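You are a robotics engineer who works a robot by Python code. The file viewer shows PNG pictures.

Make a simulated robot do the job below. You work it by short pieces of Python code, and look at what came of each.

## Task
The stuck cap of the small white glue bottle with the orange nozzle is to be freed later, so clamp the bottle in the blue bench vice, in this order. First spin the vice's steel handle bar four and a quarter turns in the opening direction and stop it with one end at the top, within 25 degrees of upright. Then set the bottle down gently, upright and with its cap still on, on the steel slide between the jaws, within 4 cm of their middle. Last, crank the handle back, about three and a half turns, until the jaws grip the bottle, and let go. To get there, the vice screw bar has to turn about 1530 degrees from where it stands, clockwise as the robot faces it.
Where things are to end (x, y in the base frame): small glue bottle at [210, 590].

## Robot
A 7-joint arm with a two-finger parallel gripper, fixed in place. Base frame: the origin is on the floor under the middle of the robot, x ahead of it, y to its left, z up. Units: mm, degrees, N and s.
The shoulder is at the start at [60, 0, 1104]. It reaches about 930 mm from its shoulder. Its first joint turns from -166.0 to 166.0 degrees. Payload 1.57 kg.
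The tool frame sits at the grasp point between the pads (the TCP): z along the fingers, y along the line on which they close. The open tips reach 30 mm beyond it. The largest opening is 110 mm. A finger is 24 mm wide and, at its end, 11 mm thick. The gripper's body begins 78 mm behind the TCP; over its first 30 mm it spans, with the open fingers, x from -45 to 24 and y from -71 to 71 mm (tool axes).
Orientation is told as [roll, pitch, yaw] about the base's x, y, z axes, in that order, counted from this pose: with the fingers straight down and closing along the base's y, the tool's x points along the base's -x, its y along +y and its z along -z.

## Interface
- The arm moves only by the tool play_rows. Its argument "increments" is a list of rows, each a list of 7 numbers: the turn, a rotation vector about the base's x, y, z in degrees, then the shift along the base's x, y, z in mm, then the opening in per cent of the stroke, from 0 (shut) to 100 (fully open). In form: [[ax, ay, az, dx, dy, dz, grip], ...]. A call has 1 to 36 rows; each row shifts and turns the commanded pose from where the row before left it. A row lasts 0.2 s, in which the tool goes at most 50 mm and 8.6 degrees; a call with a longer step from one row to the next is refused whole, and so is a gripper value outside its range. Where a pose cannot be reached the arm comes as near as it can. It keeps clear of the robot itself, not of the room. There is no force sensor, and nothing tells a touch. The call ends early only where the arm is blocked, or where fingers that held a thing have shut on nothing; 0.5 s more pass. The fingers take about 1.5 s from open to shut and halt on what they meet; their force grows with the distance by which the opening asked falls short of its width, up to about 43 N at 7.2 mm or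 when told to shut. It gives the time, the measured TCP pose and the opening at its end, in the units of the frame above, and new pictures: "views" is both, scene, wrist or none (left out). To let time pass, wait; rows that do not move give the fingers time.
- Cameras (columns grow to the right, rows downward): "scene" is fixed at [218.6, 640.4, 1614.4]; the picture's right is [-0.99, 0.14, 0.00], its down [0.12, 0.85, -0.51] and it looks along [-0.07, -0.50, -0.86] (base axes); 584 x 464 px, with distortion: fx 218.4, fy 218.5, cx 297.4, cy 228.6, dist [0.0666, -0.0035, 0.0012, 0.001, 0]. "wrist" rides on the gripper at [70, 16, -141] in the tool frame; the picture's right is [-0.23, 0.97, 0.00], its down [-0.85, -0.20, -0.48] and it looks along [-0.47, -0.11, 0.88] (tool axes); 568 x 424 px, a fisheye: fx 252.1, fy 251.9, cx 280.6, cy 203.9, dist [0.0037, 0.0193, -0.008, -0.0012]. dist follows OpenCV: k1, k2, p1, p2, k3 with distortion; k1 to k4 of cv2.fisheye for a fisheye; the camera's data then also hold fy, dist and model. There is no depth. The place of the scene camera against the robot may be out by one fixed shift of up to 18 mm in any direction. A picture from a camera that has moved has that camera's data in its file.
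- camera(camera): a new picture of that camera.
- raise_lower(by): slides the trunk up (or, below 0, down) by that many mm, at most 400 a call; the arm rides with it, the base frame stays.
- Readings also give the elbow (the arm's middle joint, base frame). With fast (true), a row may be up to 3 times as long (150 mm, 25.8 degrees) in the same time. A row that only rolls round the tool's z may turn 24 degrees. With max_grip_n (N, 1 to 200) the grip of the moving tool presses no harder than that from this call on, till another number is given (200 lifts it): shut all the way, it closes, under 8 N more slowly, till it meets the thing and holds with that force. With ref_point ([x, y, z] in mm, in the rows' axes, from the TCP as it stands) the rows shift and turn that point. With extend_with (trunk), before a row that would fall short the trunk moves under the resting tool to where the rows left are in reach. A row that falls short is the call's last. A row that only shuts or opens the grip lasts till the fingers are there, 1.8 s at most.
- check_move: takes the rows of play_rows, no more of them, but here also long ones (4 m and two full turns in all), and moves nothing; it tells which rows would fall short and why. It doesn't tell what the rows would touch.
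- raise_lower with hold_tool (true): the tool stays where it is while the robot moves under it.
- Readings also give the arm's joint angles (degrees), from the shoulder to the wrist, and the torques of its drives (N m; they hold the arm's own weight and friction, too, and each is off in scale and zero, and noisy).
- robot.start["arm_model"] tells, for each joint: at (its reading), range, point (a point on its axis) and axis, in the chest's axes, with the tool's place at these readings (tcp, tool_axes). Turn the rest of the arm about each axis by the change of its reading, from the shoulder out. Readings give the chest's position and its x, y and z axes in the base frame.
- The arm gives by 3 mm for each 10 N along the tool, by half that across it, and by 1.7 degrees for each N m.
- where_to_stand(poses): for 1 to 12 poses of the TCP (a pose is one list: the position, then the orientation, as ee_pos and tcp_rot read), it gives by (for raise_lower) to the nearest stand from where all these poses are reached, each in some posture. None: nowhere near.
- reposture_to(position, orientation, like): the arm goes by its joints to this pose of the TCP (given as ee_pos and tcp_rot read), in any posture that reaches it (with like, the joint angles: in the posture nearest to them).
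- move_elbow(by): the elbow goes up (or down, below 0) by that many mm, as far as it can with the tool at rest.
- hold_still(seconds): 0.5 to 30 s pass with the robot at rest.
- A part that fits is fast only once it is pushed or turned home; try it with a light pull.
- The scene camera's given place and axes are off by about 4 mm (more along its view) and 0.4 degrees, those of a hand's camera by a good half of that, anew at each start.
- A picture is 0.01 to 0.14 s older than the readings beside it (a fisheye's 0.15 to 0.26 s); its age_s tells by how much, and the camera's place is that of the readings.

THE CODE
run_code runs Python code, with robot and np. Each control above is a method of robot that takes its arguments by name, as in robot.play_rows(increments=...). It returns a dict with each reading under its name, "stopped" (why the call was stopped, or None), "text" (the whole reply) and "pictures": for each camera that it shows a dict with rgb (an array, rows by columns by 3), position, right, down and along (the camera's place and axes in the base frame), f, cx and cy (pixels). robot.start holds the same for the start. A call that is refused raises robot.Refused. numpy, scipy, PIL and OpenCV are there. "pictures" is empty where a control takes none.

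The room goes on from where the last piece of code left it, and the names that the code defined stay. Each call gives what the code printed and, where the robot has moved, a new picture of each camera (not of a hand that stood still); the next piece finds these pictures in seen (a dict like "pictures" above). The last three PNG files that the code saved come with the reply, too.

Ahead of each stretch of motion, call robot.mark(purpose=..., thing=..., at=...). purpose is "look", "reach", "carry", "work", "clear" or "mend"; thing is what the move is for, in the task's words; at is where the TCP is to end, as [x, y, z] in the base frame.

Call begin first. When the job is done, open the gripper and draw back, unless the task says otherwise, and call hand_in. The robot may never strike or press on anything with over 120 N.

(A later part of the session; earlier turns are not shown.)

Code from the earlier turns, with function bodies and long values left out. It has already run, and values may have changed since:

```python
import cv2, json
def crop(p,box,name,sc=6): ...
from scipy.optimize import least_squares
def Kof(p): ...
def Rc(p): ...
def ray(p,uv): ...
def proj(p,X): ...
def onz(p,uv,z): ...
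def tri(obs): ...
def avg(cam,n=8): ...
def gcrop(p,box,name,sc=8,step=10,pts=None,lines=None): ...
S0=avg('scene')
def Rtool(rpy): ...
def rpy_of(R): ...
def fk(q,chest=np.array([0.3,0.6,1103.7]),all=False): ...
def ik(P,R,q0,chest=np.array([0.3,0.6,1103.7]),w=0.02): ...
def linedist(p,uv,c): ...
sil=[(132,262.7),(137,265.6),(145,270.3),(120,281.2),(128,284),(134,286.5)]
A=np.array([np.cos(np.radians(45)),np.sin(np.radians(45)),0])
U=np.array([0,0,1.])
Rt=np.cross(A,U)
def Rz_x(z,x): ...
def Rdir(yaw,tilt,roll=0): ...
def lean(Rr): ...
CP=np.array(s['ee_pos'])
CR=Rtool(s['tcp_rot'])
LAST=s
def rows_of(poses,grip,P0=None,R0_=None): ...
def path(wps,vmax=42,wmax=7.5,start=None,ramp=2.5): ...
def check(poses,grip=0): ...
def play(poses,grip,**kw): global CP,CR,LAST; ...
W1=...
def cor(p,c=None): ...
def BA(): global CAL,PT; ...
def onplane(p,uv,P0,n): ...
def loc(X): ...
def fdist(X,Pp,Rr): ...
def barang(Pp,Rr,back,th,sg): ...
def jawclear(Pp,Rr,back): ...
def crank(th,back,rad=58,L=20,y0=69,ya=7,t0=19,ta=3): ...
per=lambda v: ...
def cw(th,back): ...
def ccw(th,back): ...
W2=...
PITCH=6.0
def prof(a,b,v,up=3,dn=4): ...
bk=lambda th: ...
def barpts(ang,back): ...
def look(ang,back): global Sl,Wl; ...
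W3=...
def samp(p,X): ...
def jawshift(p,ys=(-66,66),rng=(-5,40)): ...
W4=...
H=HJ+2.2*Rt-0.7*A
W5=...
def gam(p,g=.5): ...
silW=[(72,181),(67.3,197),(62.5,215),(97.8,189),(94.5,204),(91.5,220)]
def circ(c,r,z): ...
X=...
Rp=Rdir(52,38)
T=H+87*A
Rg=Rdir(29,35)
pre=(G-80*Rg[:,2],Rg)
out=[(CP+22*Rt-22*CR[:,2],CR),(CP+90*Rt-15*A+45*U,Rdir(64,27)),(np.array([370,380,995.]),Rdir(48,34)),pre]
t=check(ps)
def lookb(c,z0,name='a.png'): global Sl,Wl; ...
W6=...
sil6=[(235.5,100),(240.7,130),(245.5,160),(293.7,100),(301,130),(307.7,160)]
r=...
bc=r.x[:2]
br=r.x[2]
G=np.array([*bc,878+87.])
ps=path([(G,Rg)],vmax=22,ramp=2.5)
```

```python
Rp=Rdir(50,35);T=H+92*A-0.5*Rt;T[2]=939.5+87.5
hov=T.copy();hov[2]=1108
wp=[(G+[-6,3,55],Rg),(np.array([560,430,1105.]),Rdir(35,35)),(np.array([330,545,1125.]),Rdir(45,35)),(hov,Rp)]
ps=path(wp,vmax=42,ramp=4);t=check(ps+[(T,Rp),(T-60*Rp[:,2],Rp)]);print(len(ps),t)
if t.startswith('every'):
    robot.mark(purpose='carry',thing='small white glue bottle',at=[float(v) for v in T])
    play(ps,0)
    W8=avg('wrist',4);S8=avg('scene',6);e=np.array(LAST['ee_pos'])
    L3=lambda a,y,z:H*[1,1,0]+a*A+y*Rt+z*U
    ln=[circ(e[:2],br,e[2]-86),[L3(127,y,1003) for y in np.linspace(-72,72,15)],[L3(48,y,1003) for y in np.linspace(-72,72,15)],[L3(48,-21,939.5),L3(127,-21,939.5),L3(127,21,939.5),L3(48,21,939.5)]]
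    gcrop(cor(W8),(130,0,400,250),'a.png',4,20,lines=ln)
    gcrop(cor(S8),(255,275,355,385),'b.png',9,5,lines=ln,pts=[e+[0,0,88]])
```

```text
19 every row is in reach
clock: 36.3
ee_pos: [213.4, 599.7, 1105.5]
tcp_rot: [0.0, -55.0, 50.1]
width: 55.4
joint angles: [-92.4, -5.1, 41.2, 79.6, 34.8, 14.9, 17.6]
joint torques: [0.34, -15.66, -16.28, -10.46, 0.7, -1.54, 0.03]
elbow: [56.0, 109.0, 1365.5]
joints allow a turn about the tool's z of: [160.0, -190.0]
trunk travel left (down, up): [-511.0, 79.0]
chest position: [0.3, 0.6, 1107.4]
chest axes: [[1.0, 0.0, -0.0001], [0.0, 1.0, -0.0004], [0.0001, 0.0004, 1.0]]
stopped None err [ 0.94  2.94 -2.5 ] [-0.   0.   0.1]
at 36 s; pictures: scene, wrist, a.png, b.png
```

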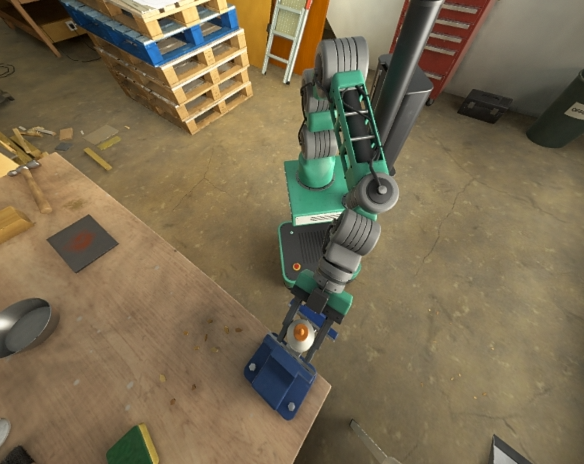

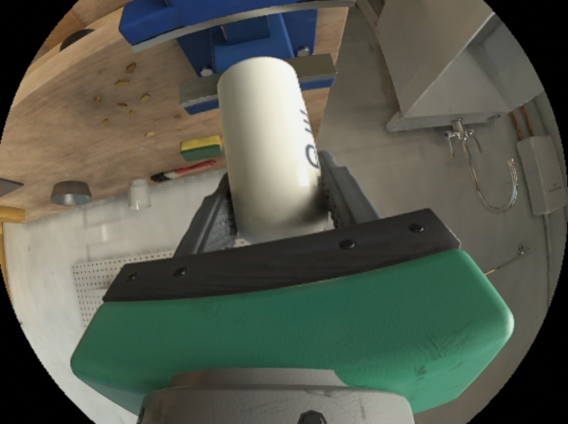

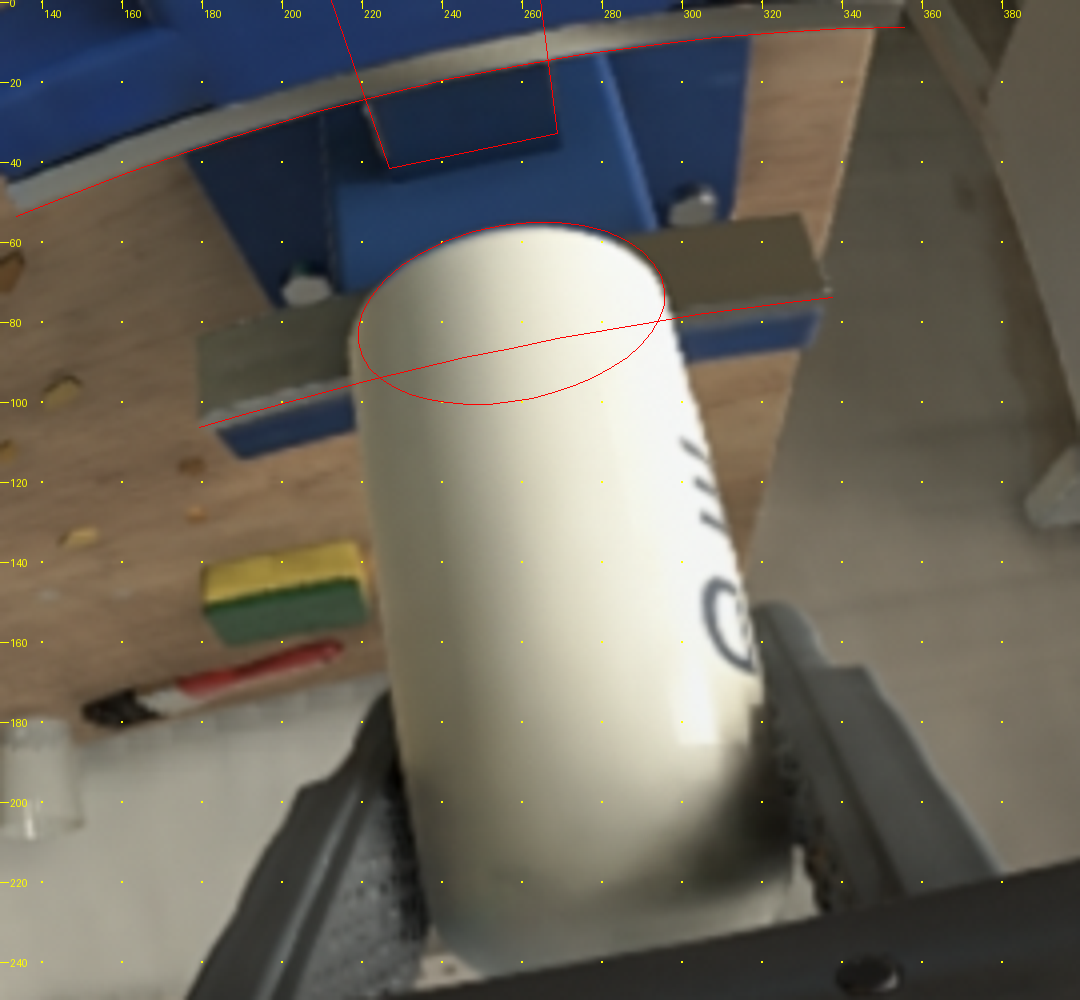

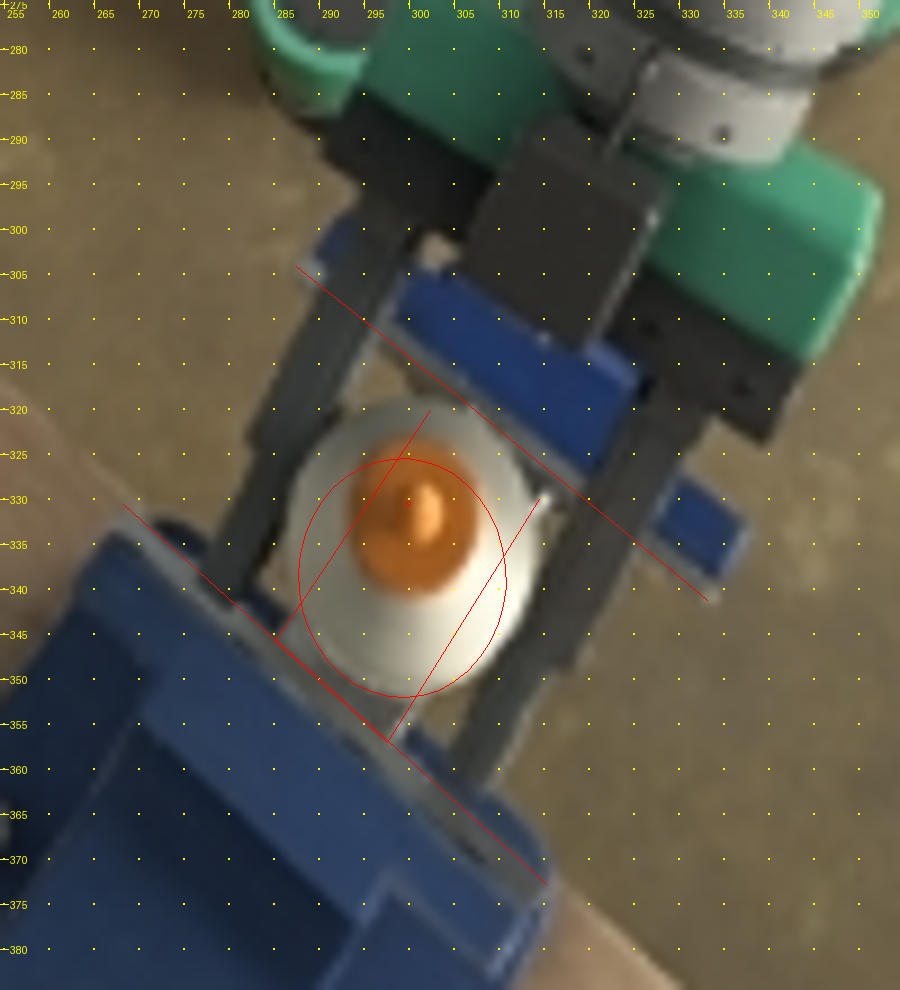

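```python
T=H+91*A+0.5*Rt;T[2]=1028.5
dz=np.array([6,12,15,14,11,8,5,3,2,1.5,1,1]);fr=np.cumsum(dz)/dz.sum()
ps=[(np.r_[CP[:2]+(T-CP)[:2]*min(1,f*4),CP[2]+(T-CP)[2]*f],Rp) for f in fr]
robot.mark(purpose='carry',thing='small white glue bottle',at=[float(v) for v in T])
play(ps,0)
W9=avg('wrist',4);S9=avg('scene',6);e=np.array(LAST['ee_pos']);print(loc(e))
ln[0]=circ(e[:2],br,e[2]+12)
gcrop(cor(W9),(130,0,400,250),'a.png',4,20,lines=ln[1:3])
gcrop(cor(S9),(255,275,355,385),'b.png',9,5,lines=ln,pts=[e+[0,0,88]])
```

```text
clock: 39.0
ee_pos: [212.9, 597.3, 1028.8]
tcp_rot: [0.0, -55.0, 50.1]
width: 55.4
joint angles: [-92.3, -1.6, 46.1, 81.4, 33.7, 6.4, 23.5]
joint torques: [0.23, -15.42, -16.11, -9.97, 0.92, -1.35, 0.01]
elbow: [54.8, 129.6, 1347.3]
joints allow a turn about the tool's z of: [150.0, -190.0]
trunk travel left (down, up): [-511.0, 79.0]
chest position: [0.3, 0.7, 1107.4]
chest axes: [[1.0, 0.0, -0.0001], [0.0, 1.0, -0.0005], [0.0001, 0.0005, 1.0]]
stopped None err [0.44 1.96 0.3 ] [-0.   0.   0.1]
[ 92.69  -0.57 106.3 ]
at 39 s; pictures: scene, wrist, a.png, b.png
```

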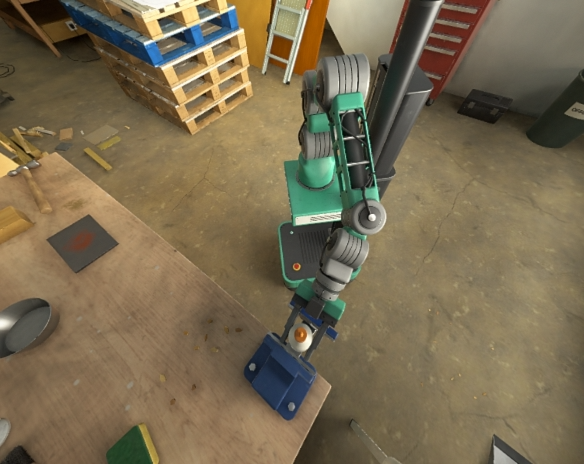

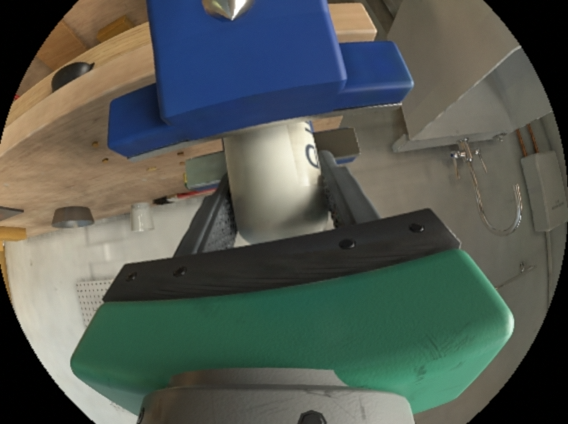

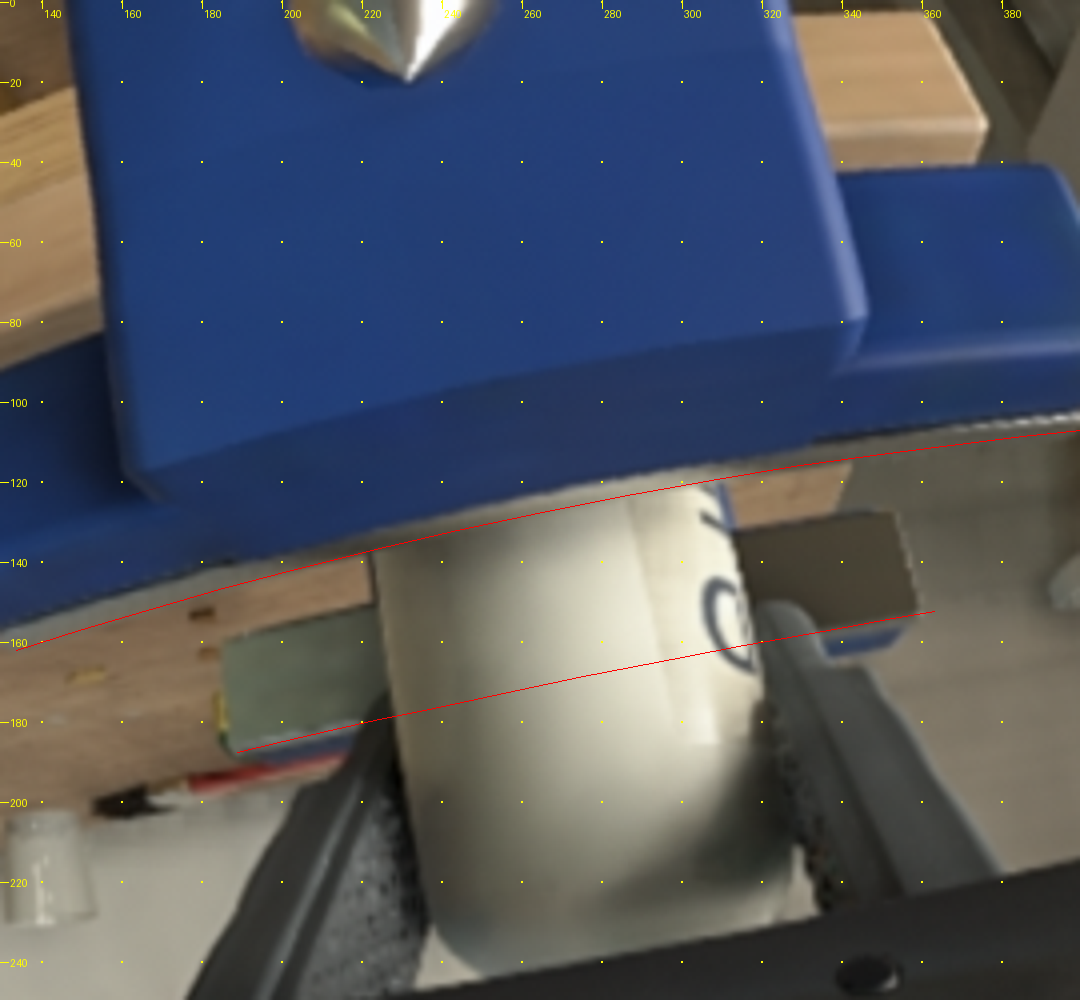

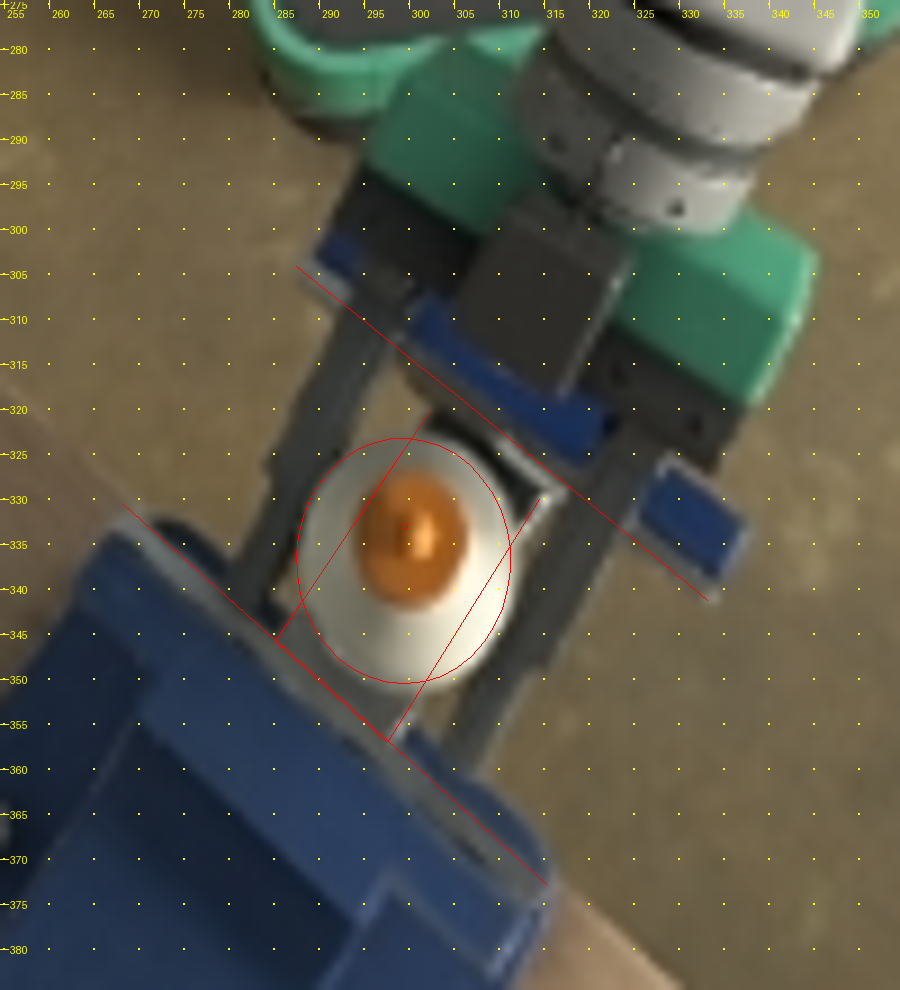

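```python
ps=[(CP-d*U,Rp) for d in (1,2,2.7)]
robot.mark(purpose='carry',thing='small white glue bottle',at=[float(v) for v in ps[-1][0]])
play(ps,0)
W10=avg('wrist',4)
def shift(a,b,box):
    f=lambda p:cv2.cvtColor(p['rgb'],cv2.COLOR_RGB2GRAY)[box[1]:box[3],box[0]:box[2]].astype(np.float32)
    M=np.eye(2,3,dtype=np.float32);c,M=cv2.findTransformECC(f(a),f(b),M,cv2.MOTION_TRANSLATION,(3,100,1e-6),None,3);return M[:,2],round(c,3)
print('jaw',shift(W9,W10,(330,30,420,115)),'label',shift(W9,W10,(295,140,318,175)),'expected jaw',proj(cor(W10),L3(30,-60,1003))-proj(cor(W9),L3(30,-60,1003)))
```

```text
clock: 39.7
ee_pos: [212.7, 597.8, 1026.6]
tcp_rot: [0.0, -55.0, 49.9]
width: 55.4
joint angles: [-92.3, -1.4, 46.3, 81.5, 33.7, 5.9, 23.7]
joint torques: [-0.49, -14.19, -14.73, -8.91, 0.92, -1.09, 0.04]
elbow: [54.4, 134.4, 1349.2]
joints allow a turn about the tool's z of: [150.0, -190.0]
trunk travel left (down, up): [-511.0, 79.0]
chest position: [0.2, 0.5, 1107.4]
chest axes: [[1.0, 0.0, 0.0], [0.0, 1.0, -0.0003], [0.0, 0.0003, 1.0]]
stopped None err [0.24 2.46 0.8 ] [-0.   0.  -0.1]
jaw (array([3.55, 4.36], dtype=float32), 0.95) label (array([0.03, 0.01], dtype=float32), 0.996) expected jaw [4.09 7.71]
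at 40 s; pictures: scene, wrist
```

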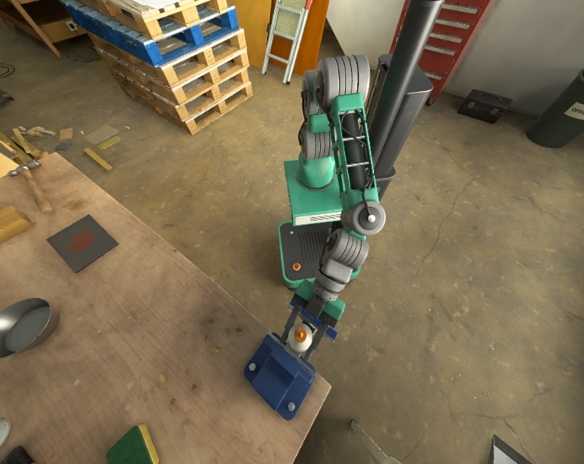

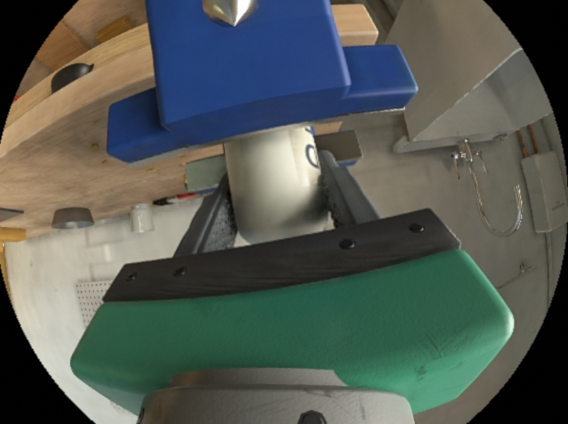

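```python
robot.mark(purpose='clear',thing='small white glue bottle',at=[float(v) for v in CP-75*Rp[:,2]])
play([(CP,Rp)],68)
W11=avg('wrist',4);S11=avg('scene',6)
print('jaw',shift(W10,W11,(330,30,420,115)),'label',shift(W10,W11,(295,140,314,175)))
gcrop(cor(S11),(255,275,355,385),'b.png',9,5,lines=ln,pts=[e+[0,0,88]])
ent=crank(48,25.5,66,14)
wp=[(CP-75*Rp[:,2],Rp),(L3(-28,42,1058),Rdir(59,28)),(L3(-40,58,1015),Rdir(63,21)),ent]
ps=path(wp,vmax=22,wmax=5,ramp=2.5);print(len(ps),check(ps))
for p_,r_ in ps: print(loc(p_+30*r_[:,2]))
```

```text
clock: 40.7
ee_pos: [212.8, 596.8, 1025.8]
tcp_rot: [0.1, -55.0, 49.9]
width: 74.5
joint angles: [-92.3, -1.2, 46.4, 81.4, 33.7, 5.7, 23.8]
joint torques: [-0.62, -14.3, -14.43, -8.43, 0.88, -1.0, 0.06]
elbow: [56.1, 132.3, 1346.9]
joints allow a turn about the tool's z of: [150.0, -190.0]
trunk travel left (down, up): [-511.0, 79.0]
chest position: [0.2, 0.4, 1107.4]
chest axes: [[1.0, 0.0, 0.0], [0.0, 1.0, -0.0002], [0.0, 0.0002, 1.0]]
stopped None err [0.34 1.46 0.  ] [ 0.04  0.04 -0.02]
jaw (array([0.69, 2.97], dtype=float32), 0.981) label (array([0.28, 2.1 ], dtype=float32), 0.935)
13 every row is in reach
[109.98  -2.62  92.43]
[ 98.34  -3.75 104.59]
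[ 82.21  -3.29 118.16]
[ 63.83   0.31 127.63]
[ 44.78   7.63 129.26]
[ 26.87  16.79 128.09]
[  9.77  26.99 125.43]
[ -4.45  37.77 119.38]
[-10.76  45.71 103.05]
[-13.35  49.38  84.07]
[-13.35  48.52  64.02]
[-13.18  46.41  48.  ]
[-12.83  44.73  40.07]
at 41 s; pictures: scene, wrist, b.png
```

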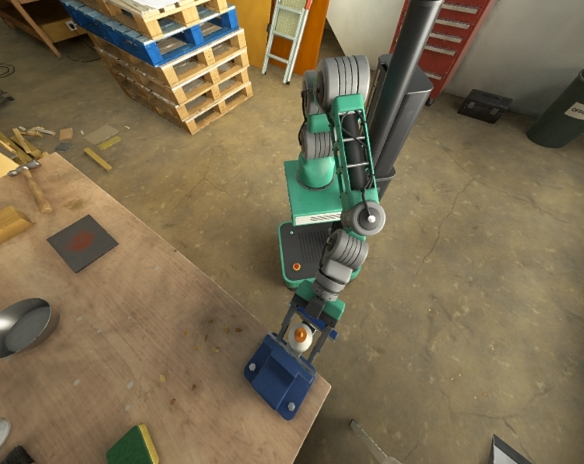

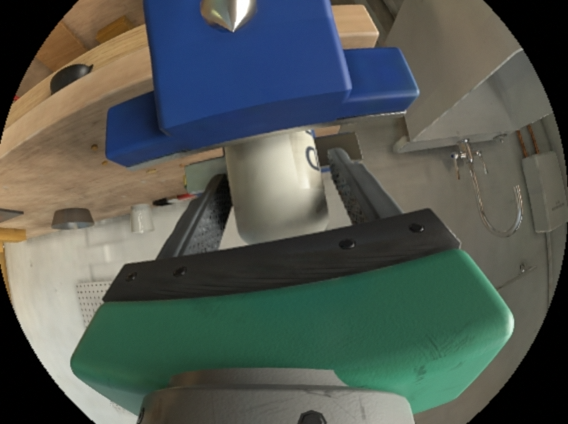

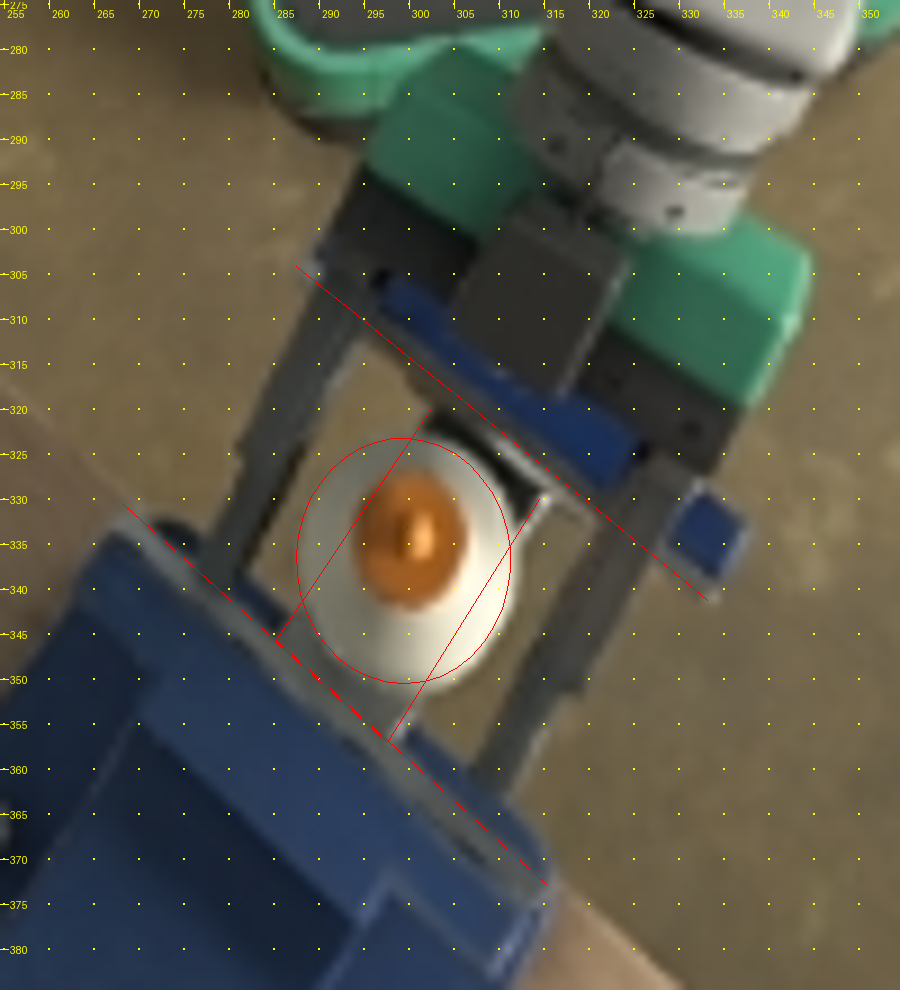

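```python
robot.mark(purpose='reach',thing="vice's steel handle bar",at=[float(v) for v in ent[0]])
play(ps,[68]*4+[0]*(len(ps)-4),max_grip_n=200);look(0,25.5);W12,S12=Wl,Sl;print(jawshift(S12))
bk2=lambda th:min(25.5,25.5+(th-18)/360*PITCH)
ps=[ccw(th,bk2(th)) for th in prof(48,-610,20,4,3)]
print(len(ps),check(ps))
```

```text
clock: 43.8
ee_pos: [156.3, 465.0, 970.1]
tcp_rot: [0.3, -73.0, 63.8]
width: 0.0
joint angles: [-103.4, -25.3, 66.6, 112.6, 45.8, -32.4, 42.4]
joint torques: [-0.55, -7.25, -11.83, -6.06, 1.5, -1.0, 0.08]
elbow: [45.1, 62.1, 1337.2]
joints allow a turn about the tool's z of: [140.0, -180.0]
trunk travel left (down, up): [-511.0, 79.0]
chest position: [-0.4, -0.1, 1102.2]
chest axes: [[1.0, 0.0, 0.0], [0.0, 1.0, -0.0001], [0.0, 0.0001, 1.0]]
stopped None err [-1.36  0.09 -1.24] [0.03 0.08 0.29]
(np.float64(25.8), np.float64(0.978))
36 every row is in reach
at 44 s; pictures: scene, wrist, a.png, b.png
```

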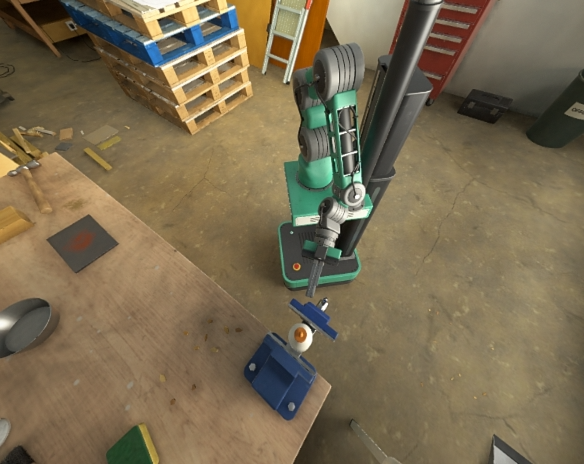

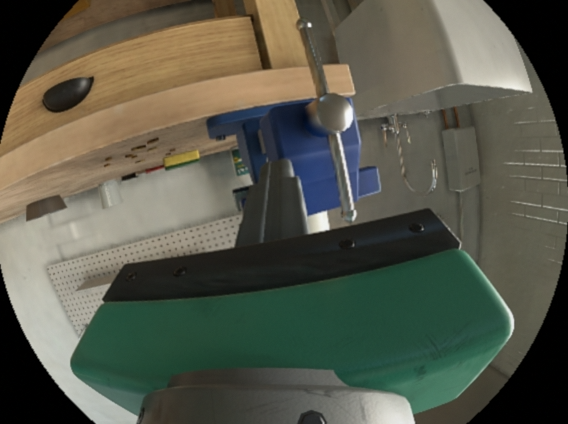

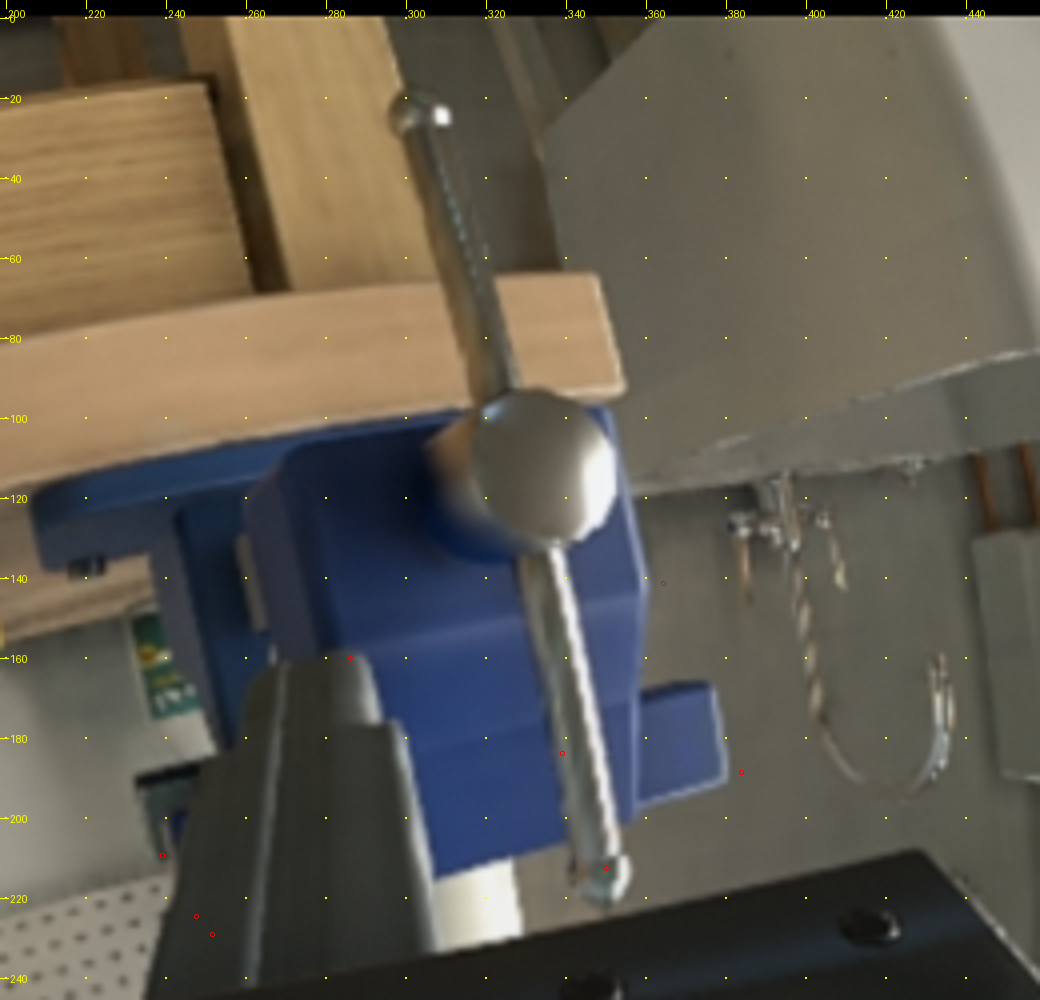

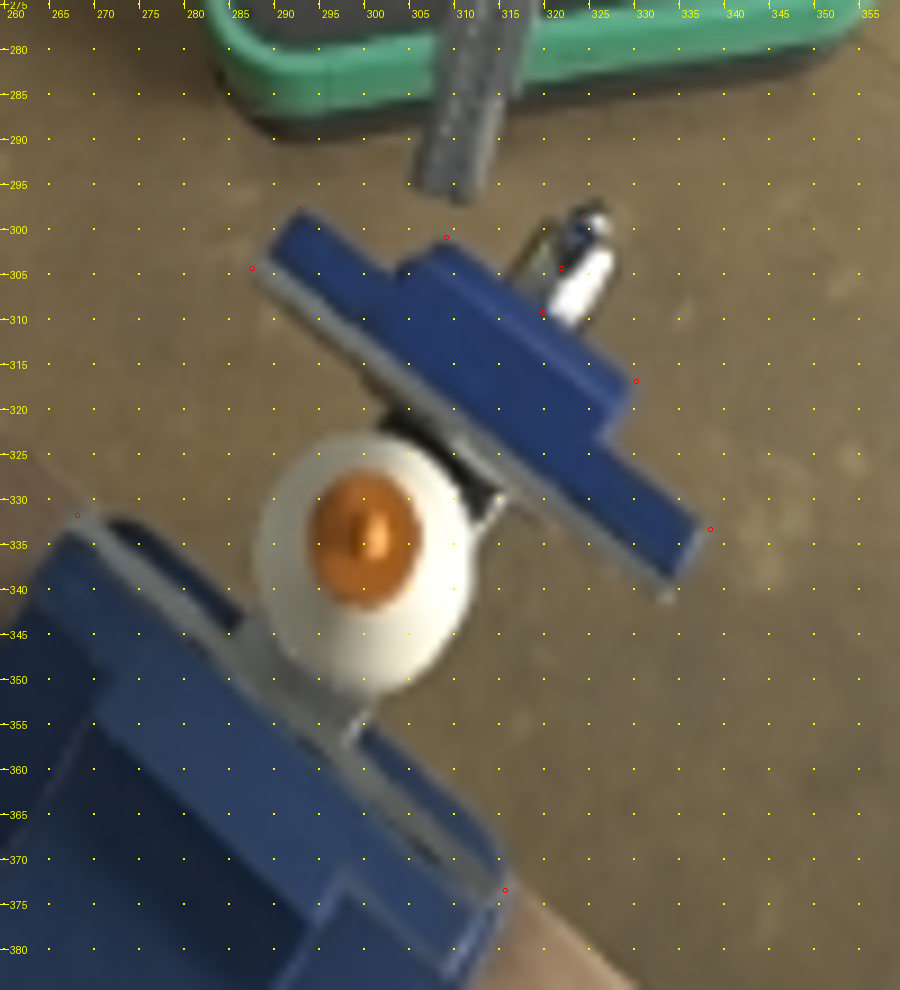

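```python
robot.mark(purpose='work',thing="vice's steel handle bar",at=[float(v) for v in ps[-1][0]])
play(ps,0);look(90,15);W13,S13=Wl,Sl;print(jawshift(S13))
def capc(p):
    im=p['rgb'][315:360,280:320].astype(float);w=np.clip((im[...,0]-im[...,2])/(im.sum(2)+1)-.12,0,.1);yy,xx=np.mgrid[315:360,280:320]
    uv=((w*xx).sum()/w.sum(),(w*yy).sum()/w.sum());X=onz(cor(p),uv,940+142);return X,loc(X)
print(capc(S12),capc(S13))
```

```text
clock: 51.3
ee_pos: [170.8, 470.1, 907.4]
tcp_rot: [-0.5, -69.8, 62.7]
width: 0.0
joint angles: [-101.2, -13.7, 71.0, 103.8, 46.4, -35.4, 46.7]
joint torques: [-0.21, -8.83, -11.35, -5.48, 1.89, -0.71, 0.09]
elbow: [33.9, 113.6, 1309.2]
joints allow a turn about the tool's z of: [130.0, -240.0]
trunk travel left (down, up): [-511.0, 79.0]
chest position: [-0.8, 0.3, 1099.8]
chest axes: [[1.0, -0.0006, 0.0001], [0.0006, 1.0, -0.0001], [-0.0001, 0.0001, 1.0]]
stopped None err [0.59 0.73 0.22] [-0.23 -0.07 -0.19]
(np.float64(15.3), np.float64(0.982))
(array([ 217.48,  593.12, 1082.  ]), array([ 92.98,   5.62, 159.5 ])) (array([ 220.35,  596.  , 1082.  ]), array([ 97.04,   5.61, 159.5 ]))
at 51 s; pictures: scene, wrist, a.png, b.png
```

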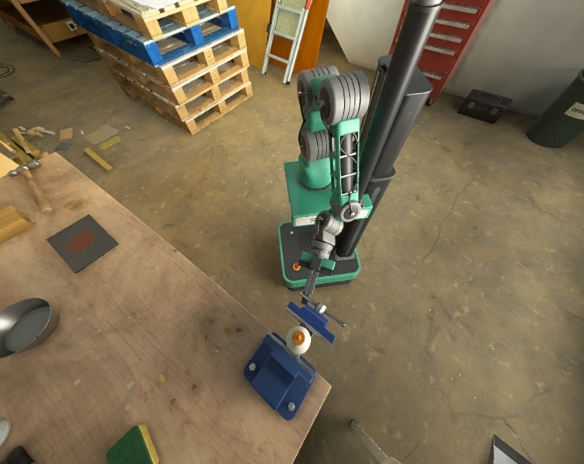

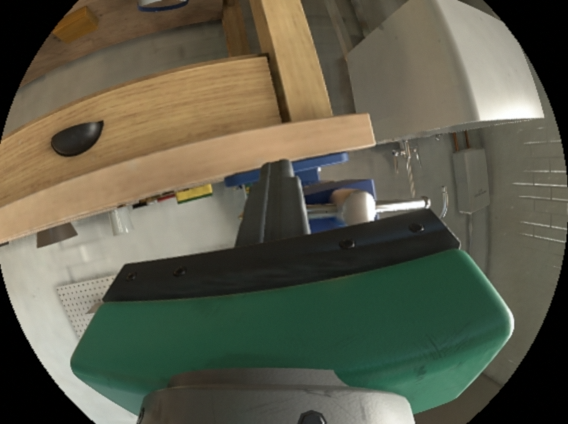

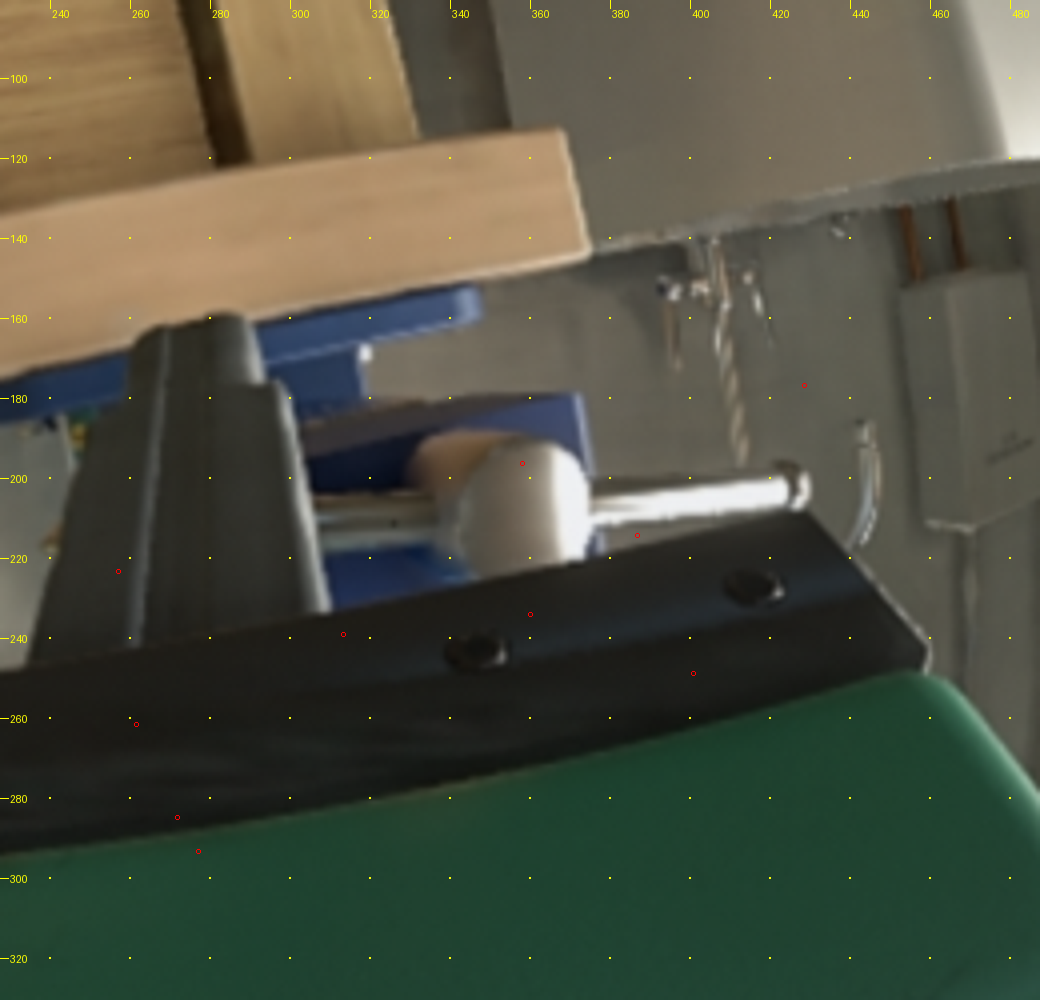

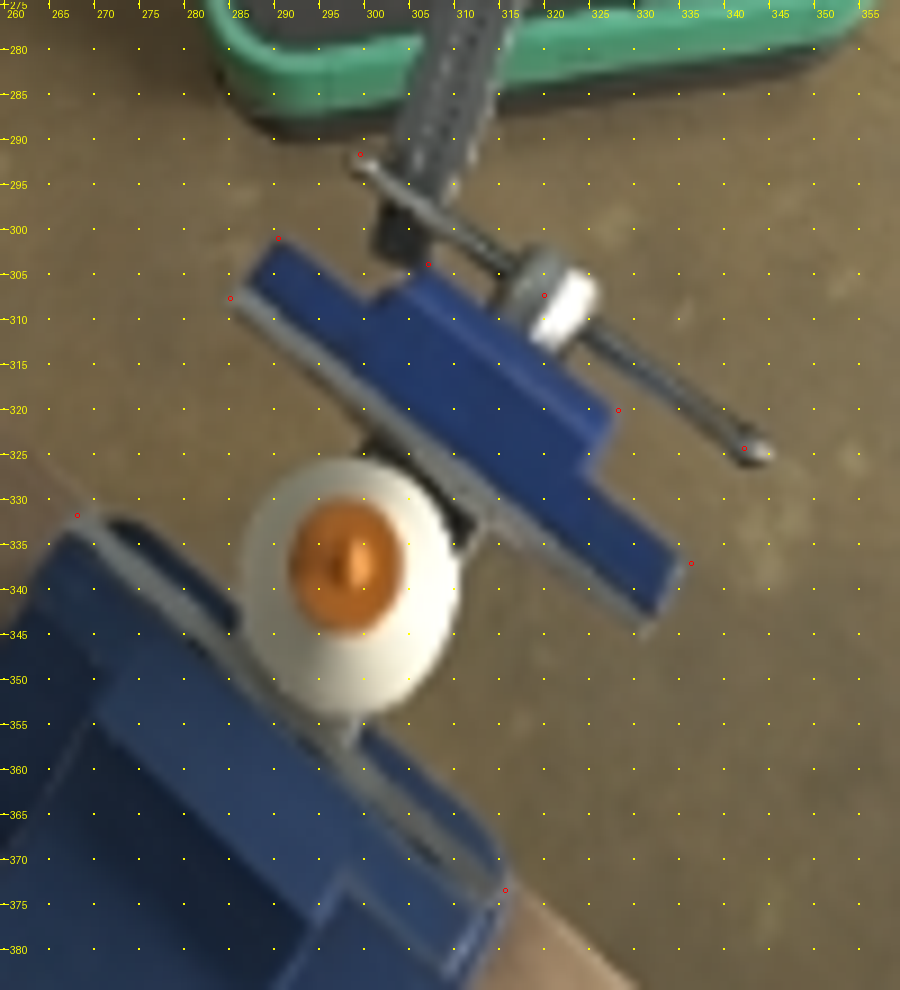

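```python
r_=robot.camera(camera='wrist');print({k:v for k,v in r_.items() if k!='pictures'})
Wn=r_['pictures']['wrist']
Rl=Rtool(LAST['tcp_rot']);Pl=np.array(LAST['ee_pos'])
print('cam from reading',Pl+Rl@[70,16,-141],Rl@[-.47,-.11,.88]);print('W13',W13['position'],W13['along'],'now',Wn['position'],Wn['along'],'seen',seen['wrist']['position'])
p_,q_=fk(LAST['joint angles'],np.array(LAST['chest position']));print(p_,rpy_of(q_))
print(shift(W13,Wn,(330,100,480,205)))
def warp(src,dst):
    yy,xx=np.mgrid[0:424,0:568];d=ray(dst,np.c_[xx.ravel(),yy.ravel()]);uv=proj(src,dst['position']+1500*d).astype(np.float32)
    q=dict(dst);q['rgb']=cv2.remap(src['rgb'],uv[:,0].reshape(424,568),uv[:,1].reshape(424,568),cv2.INTER_LINEAR);return q
def tm(a,b,box,m=20):
    t=a['rgb'][box[1]:box[3],box[0]:box[2]];s_=b['rgb'][box[1]-m:box[3]+m,box[0]-m:box[2]+m];c=cv2.matchTemplate(s_,t,cv2.TM_CCOEFF_NORMED);_,v,_,l=cv2.minMaxLoc(c);return (l[0]-m,l[1]-m),round(v,2)
for n,w in [('W3',W3),('W4',W4),('W5',W5),('W12',W12),('W13',W13),('now',Wn)]:
    print(n,tm(W2,warp(cor(w),cor(W2)),(435,90,490,160)))
gcrop(cor(avg('scene',6)),(285,235,355,330),'b.png',10,5,pts=[Pl+Rl@np.array([x,y,30]) for x in(-12,12) for y in(-11,11)])
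gcrop(cor(Wn),(220,80,490,300),'a.png',4,20,pts=barpts(90,15.3))
```

```text
{'stopped': None, 'text': 'taken', 'taken': ''}
cam from reading [ 83.77 339.06 890.34] [0.56 0.82 0.14]
W13 [ 84.9 338.8 889.4] [0.55 0.82 0.14] now [ 84.9 338.8 889.4] [0.55 0.82 0.14] seen [ 84.9 338.8 889.4]
[169.44 469.75 905.86] [ -0.44 -69.87  62.71]
(array([-0.,  0.], dtype=float32), 1.0)
W3 ((-2, -4), 0.93)
W4 ((-2, -3), 0.95)
W5 ((-1, 0), 0.54)
W12 ((-1, -1), 0.97)
W13 ((-4, 1), 0.61)
now ((-4, 1), 0.61)
at 51 s; pictures: b.png, a.png
```

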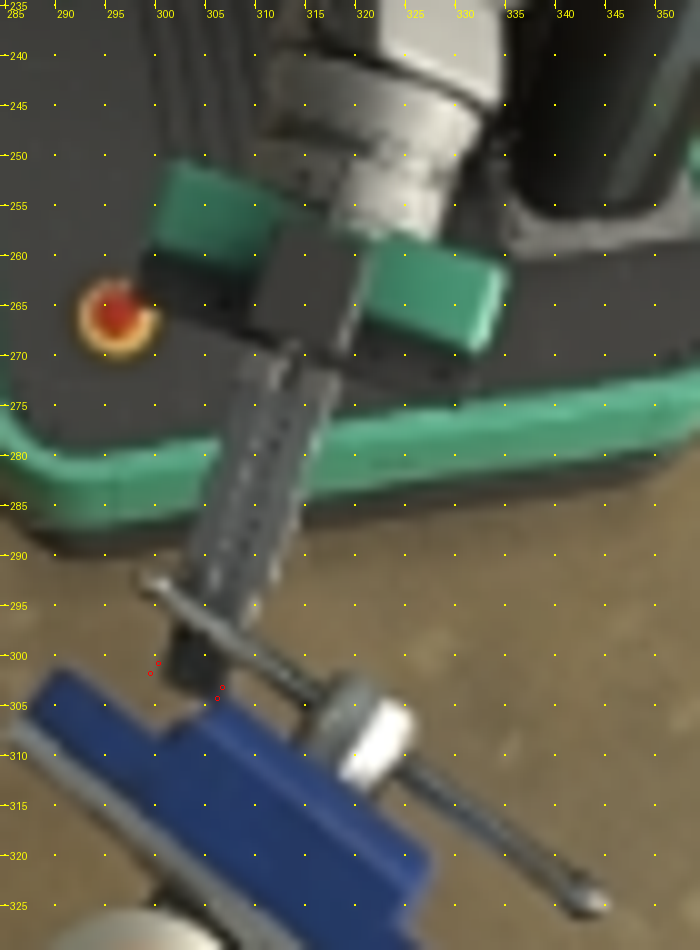

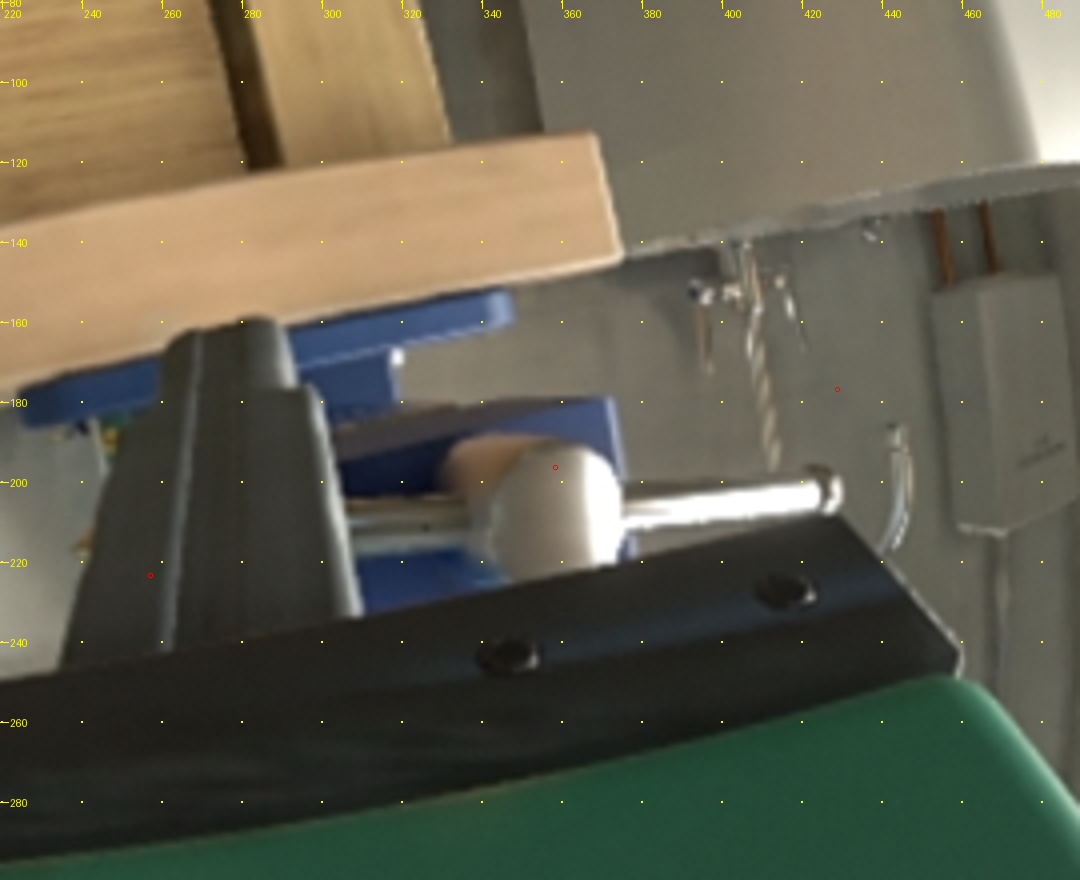

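```python
r_=robot.hold_still(seconds=0.5);print(r_['text']);LAST=r_
look(90,15.1);W14,S14=Wl,Sl;print(jawshift(S14),capc(S14))
```

```text
clock: 51.8
ee_pos: [170.9, 470.1, 907.3]
tcp_rot: [-0.5, -69.9, 62.7]
width: 0.0
joint angles: [-101.2, -13.6, 71.0, 103.7, 46.6, -35.4, 46.8]
joint torques: [-0.08, -9.43, -11.24, -5.07, 1.65, -0.87, 0.0]
elbow: [37.3, 111.7, 1304.2]
trunk travel left (down, up): [-511.0, 79.0]
chest position: [-0.8, 0.3, 1099.8]
chest axes: [[1.0, -0.0005, 0.0], [0.0005, 1.0, -0.0001], [0.0, 0.0001, 1.0]]
(np.float64(15.2), np.float64(0.984)) (array([ 220.2 ,  596.18, 1082.  ]), array([ 97.06,   5.39, 159.5 ]))
at 52 s; pictures: scene, wrist, a.png, b.png
```

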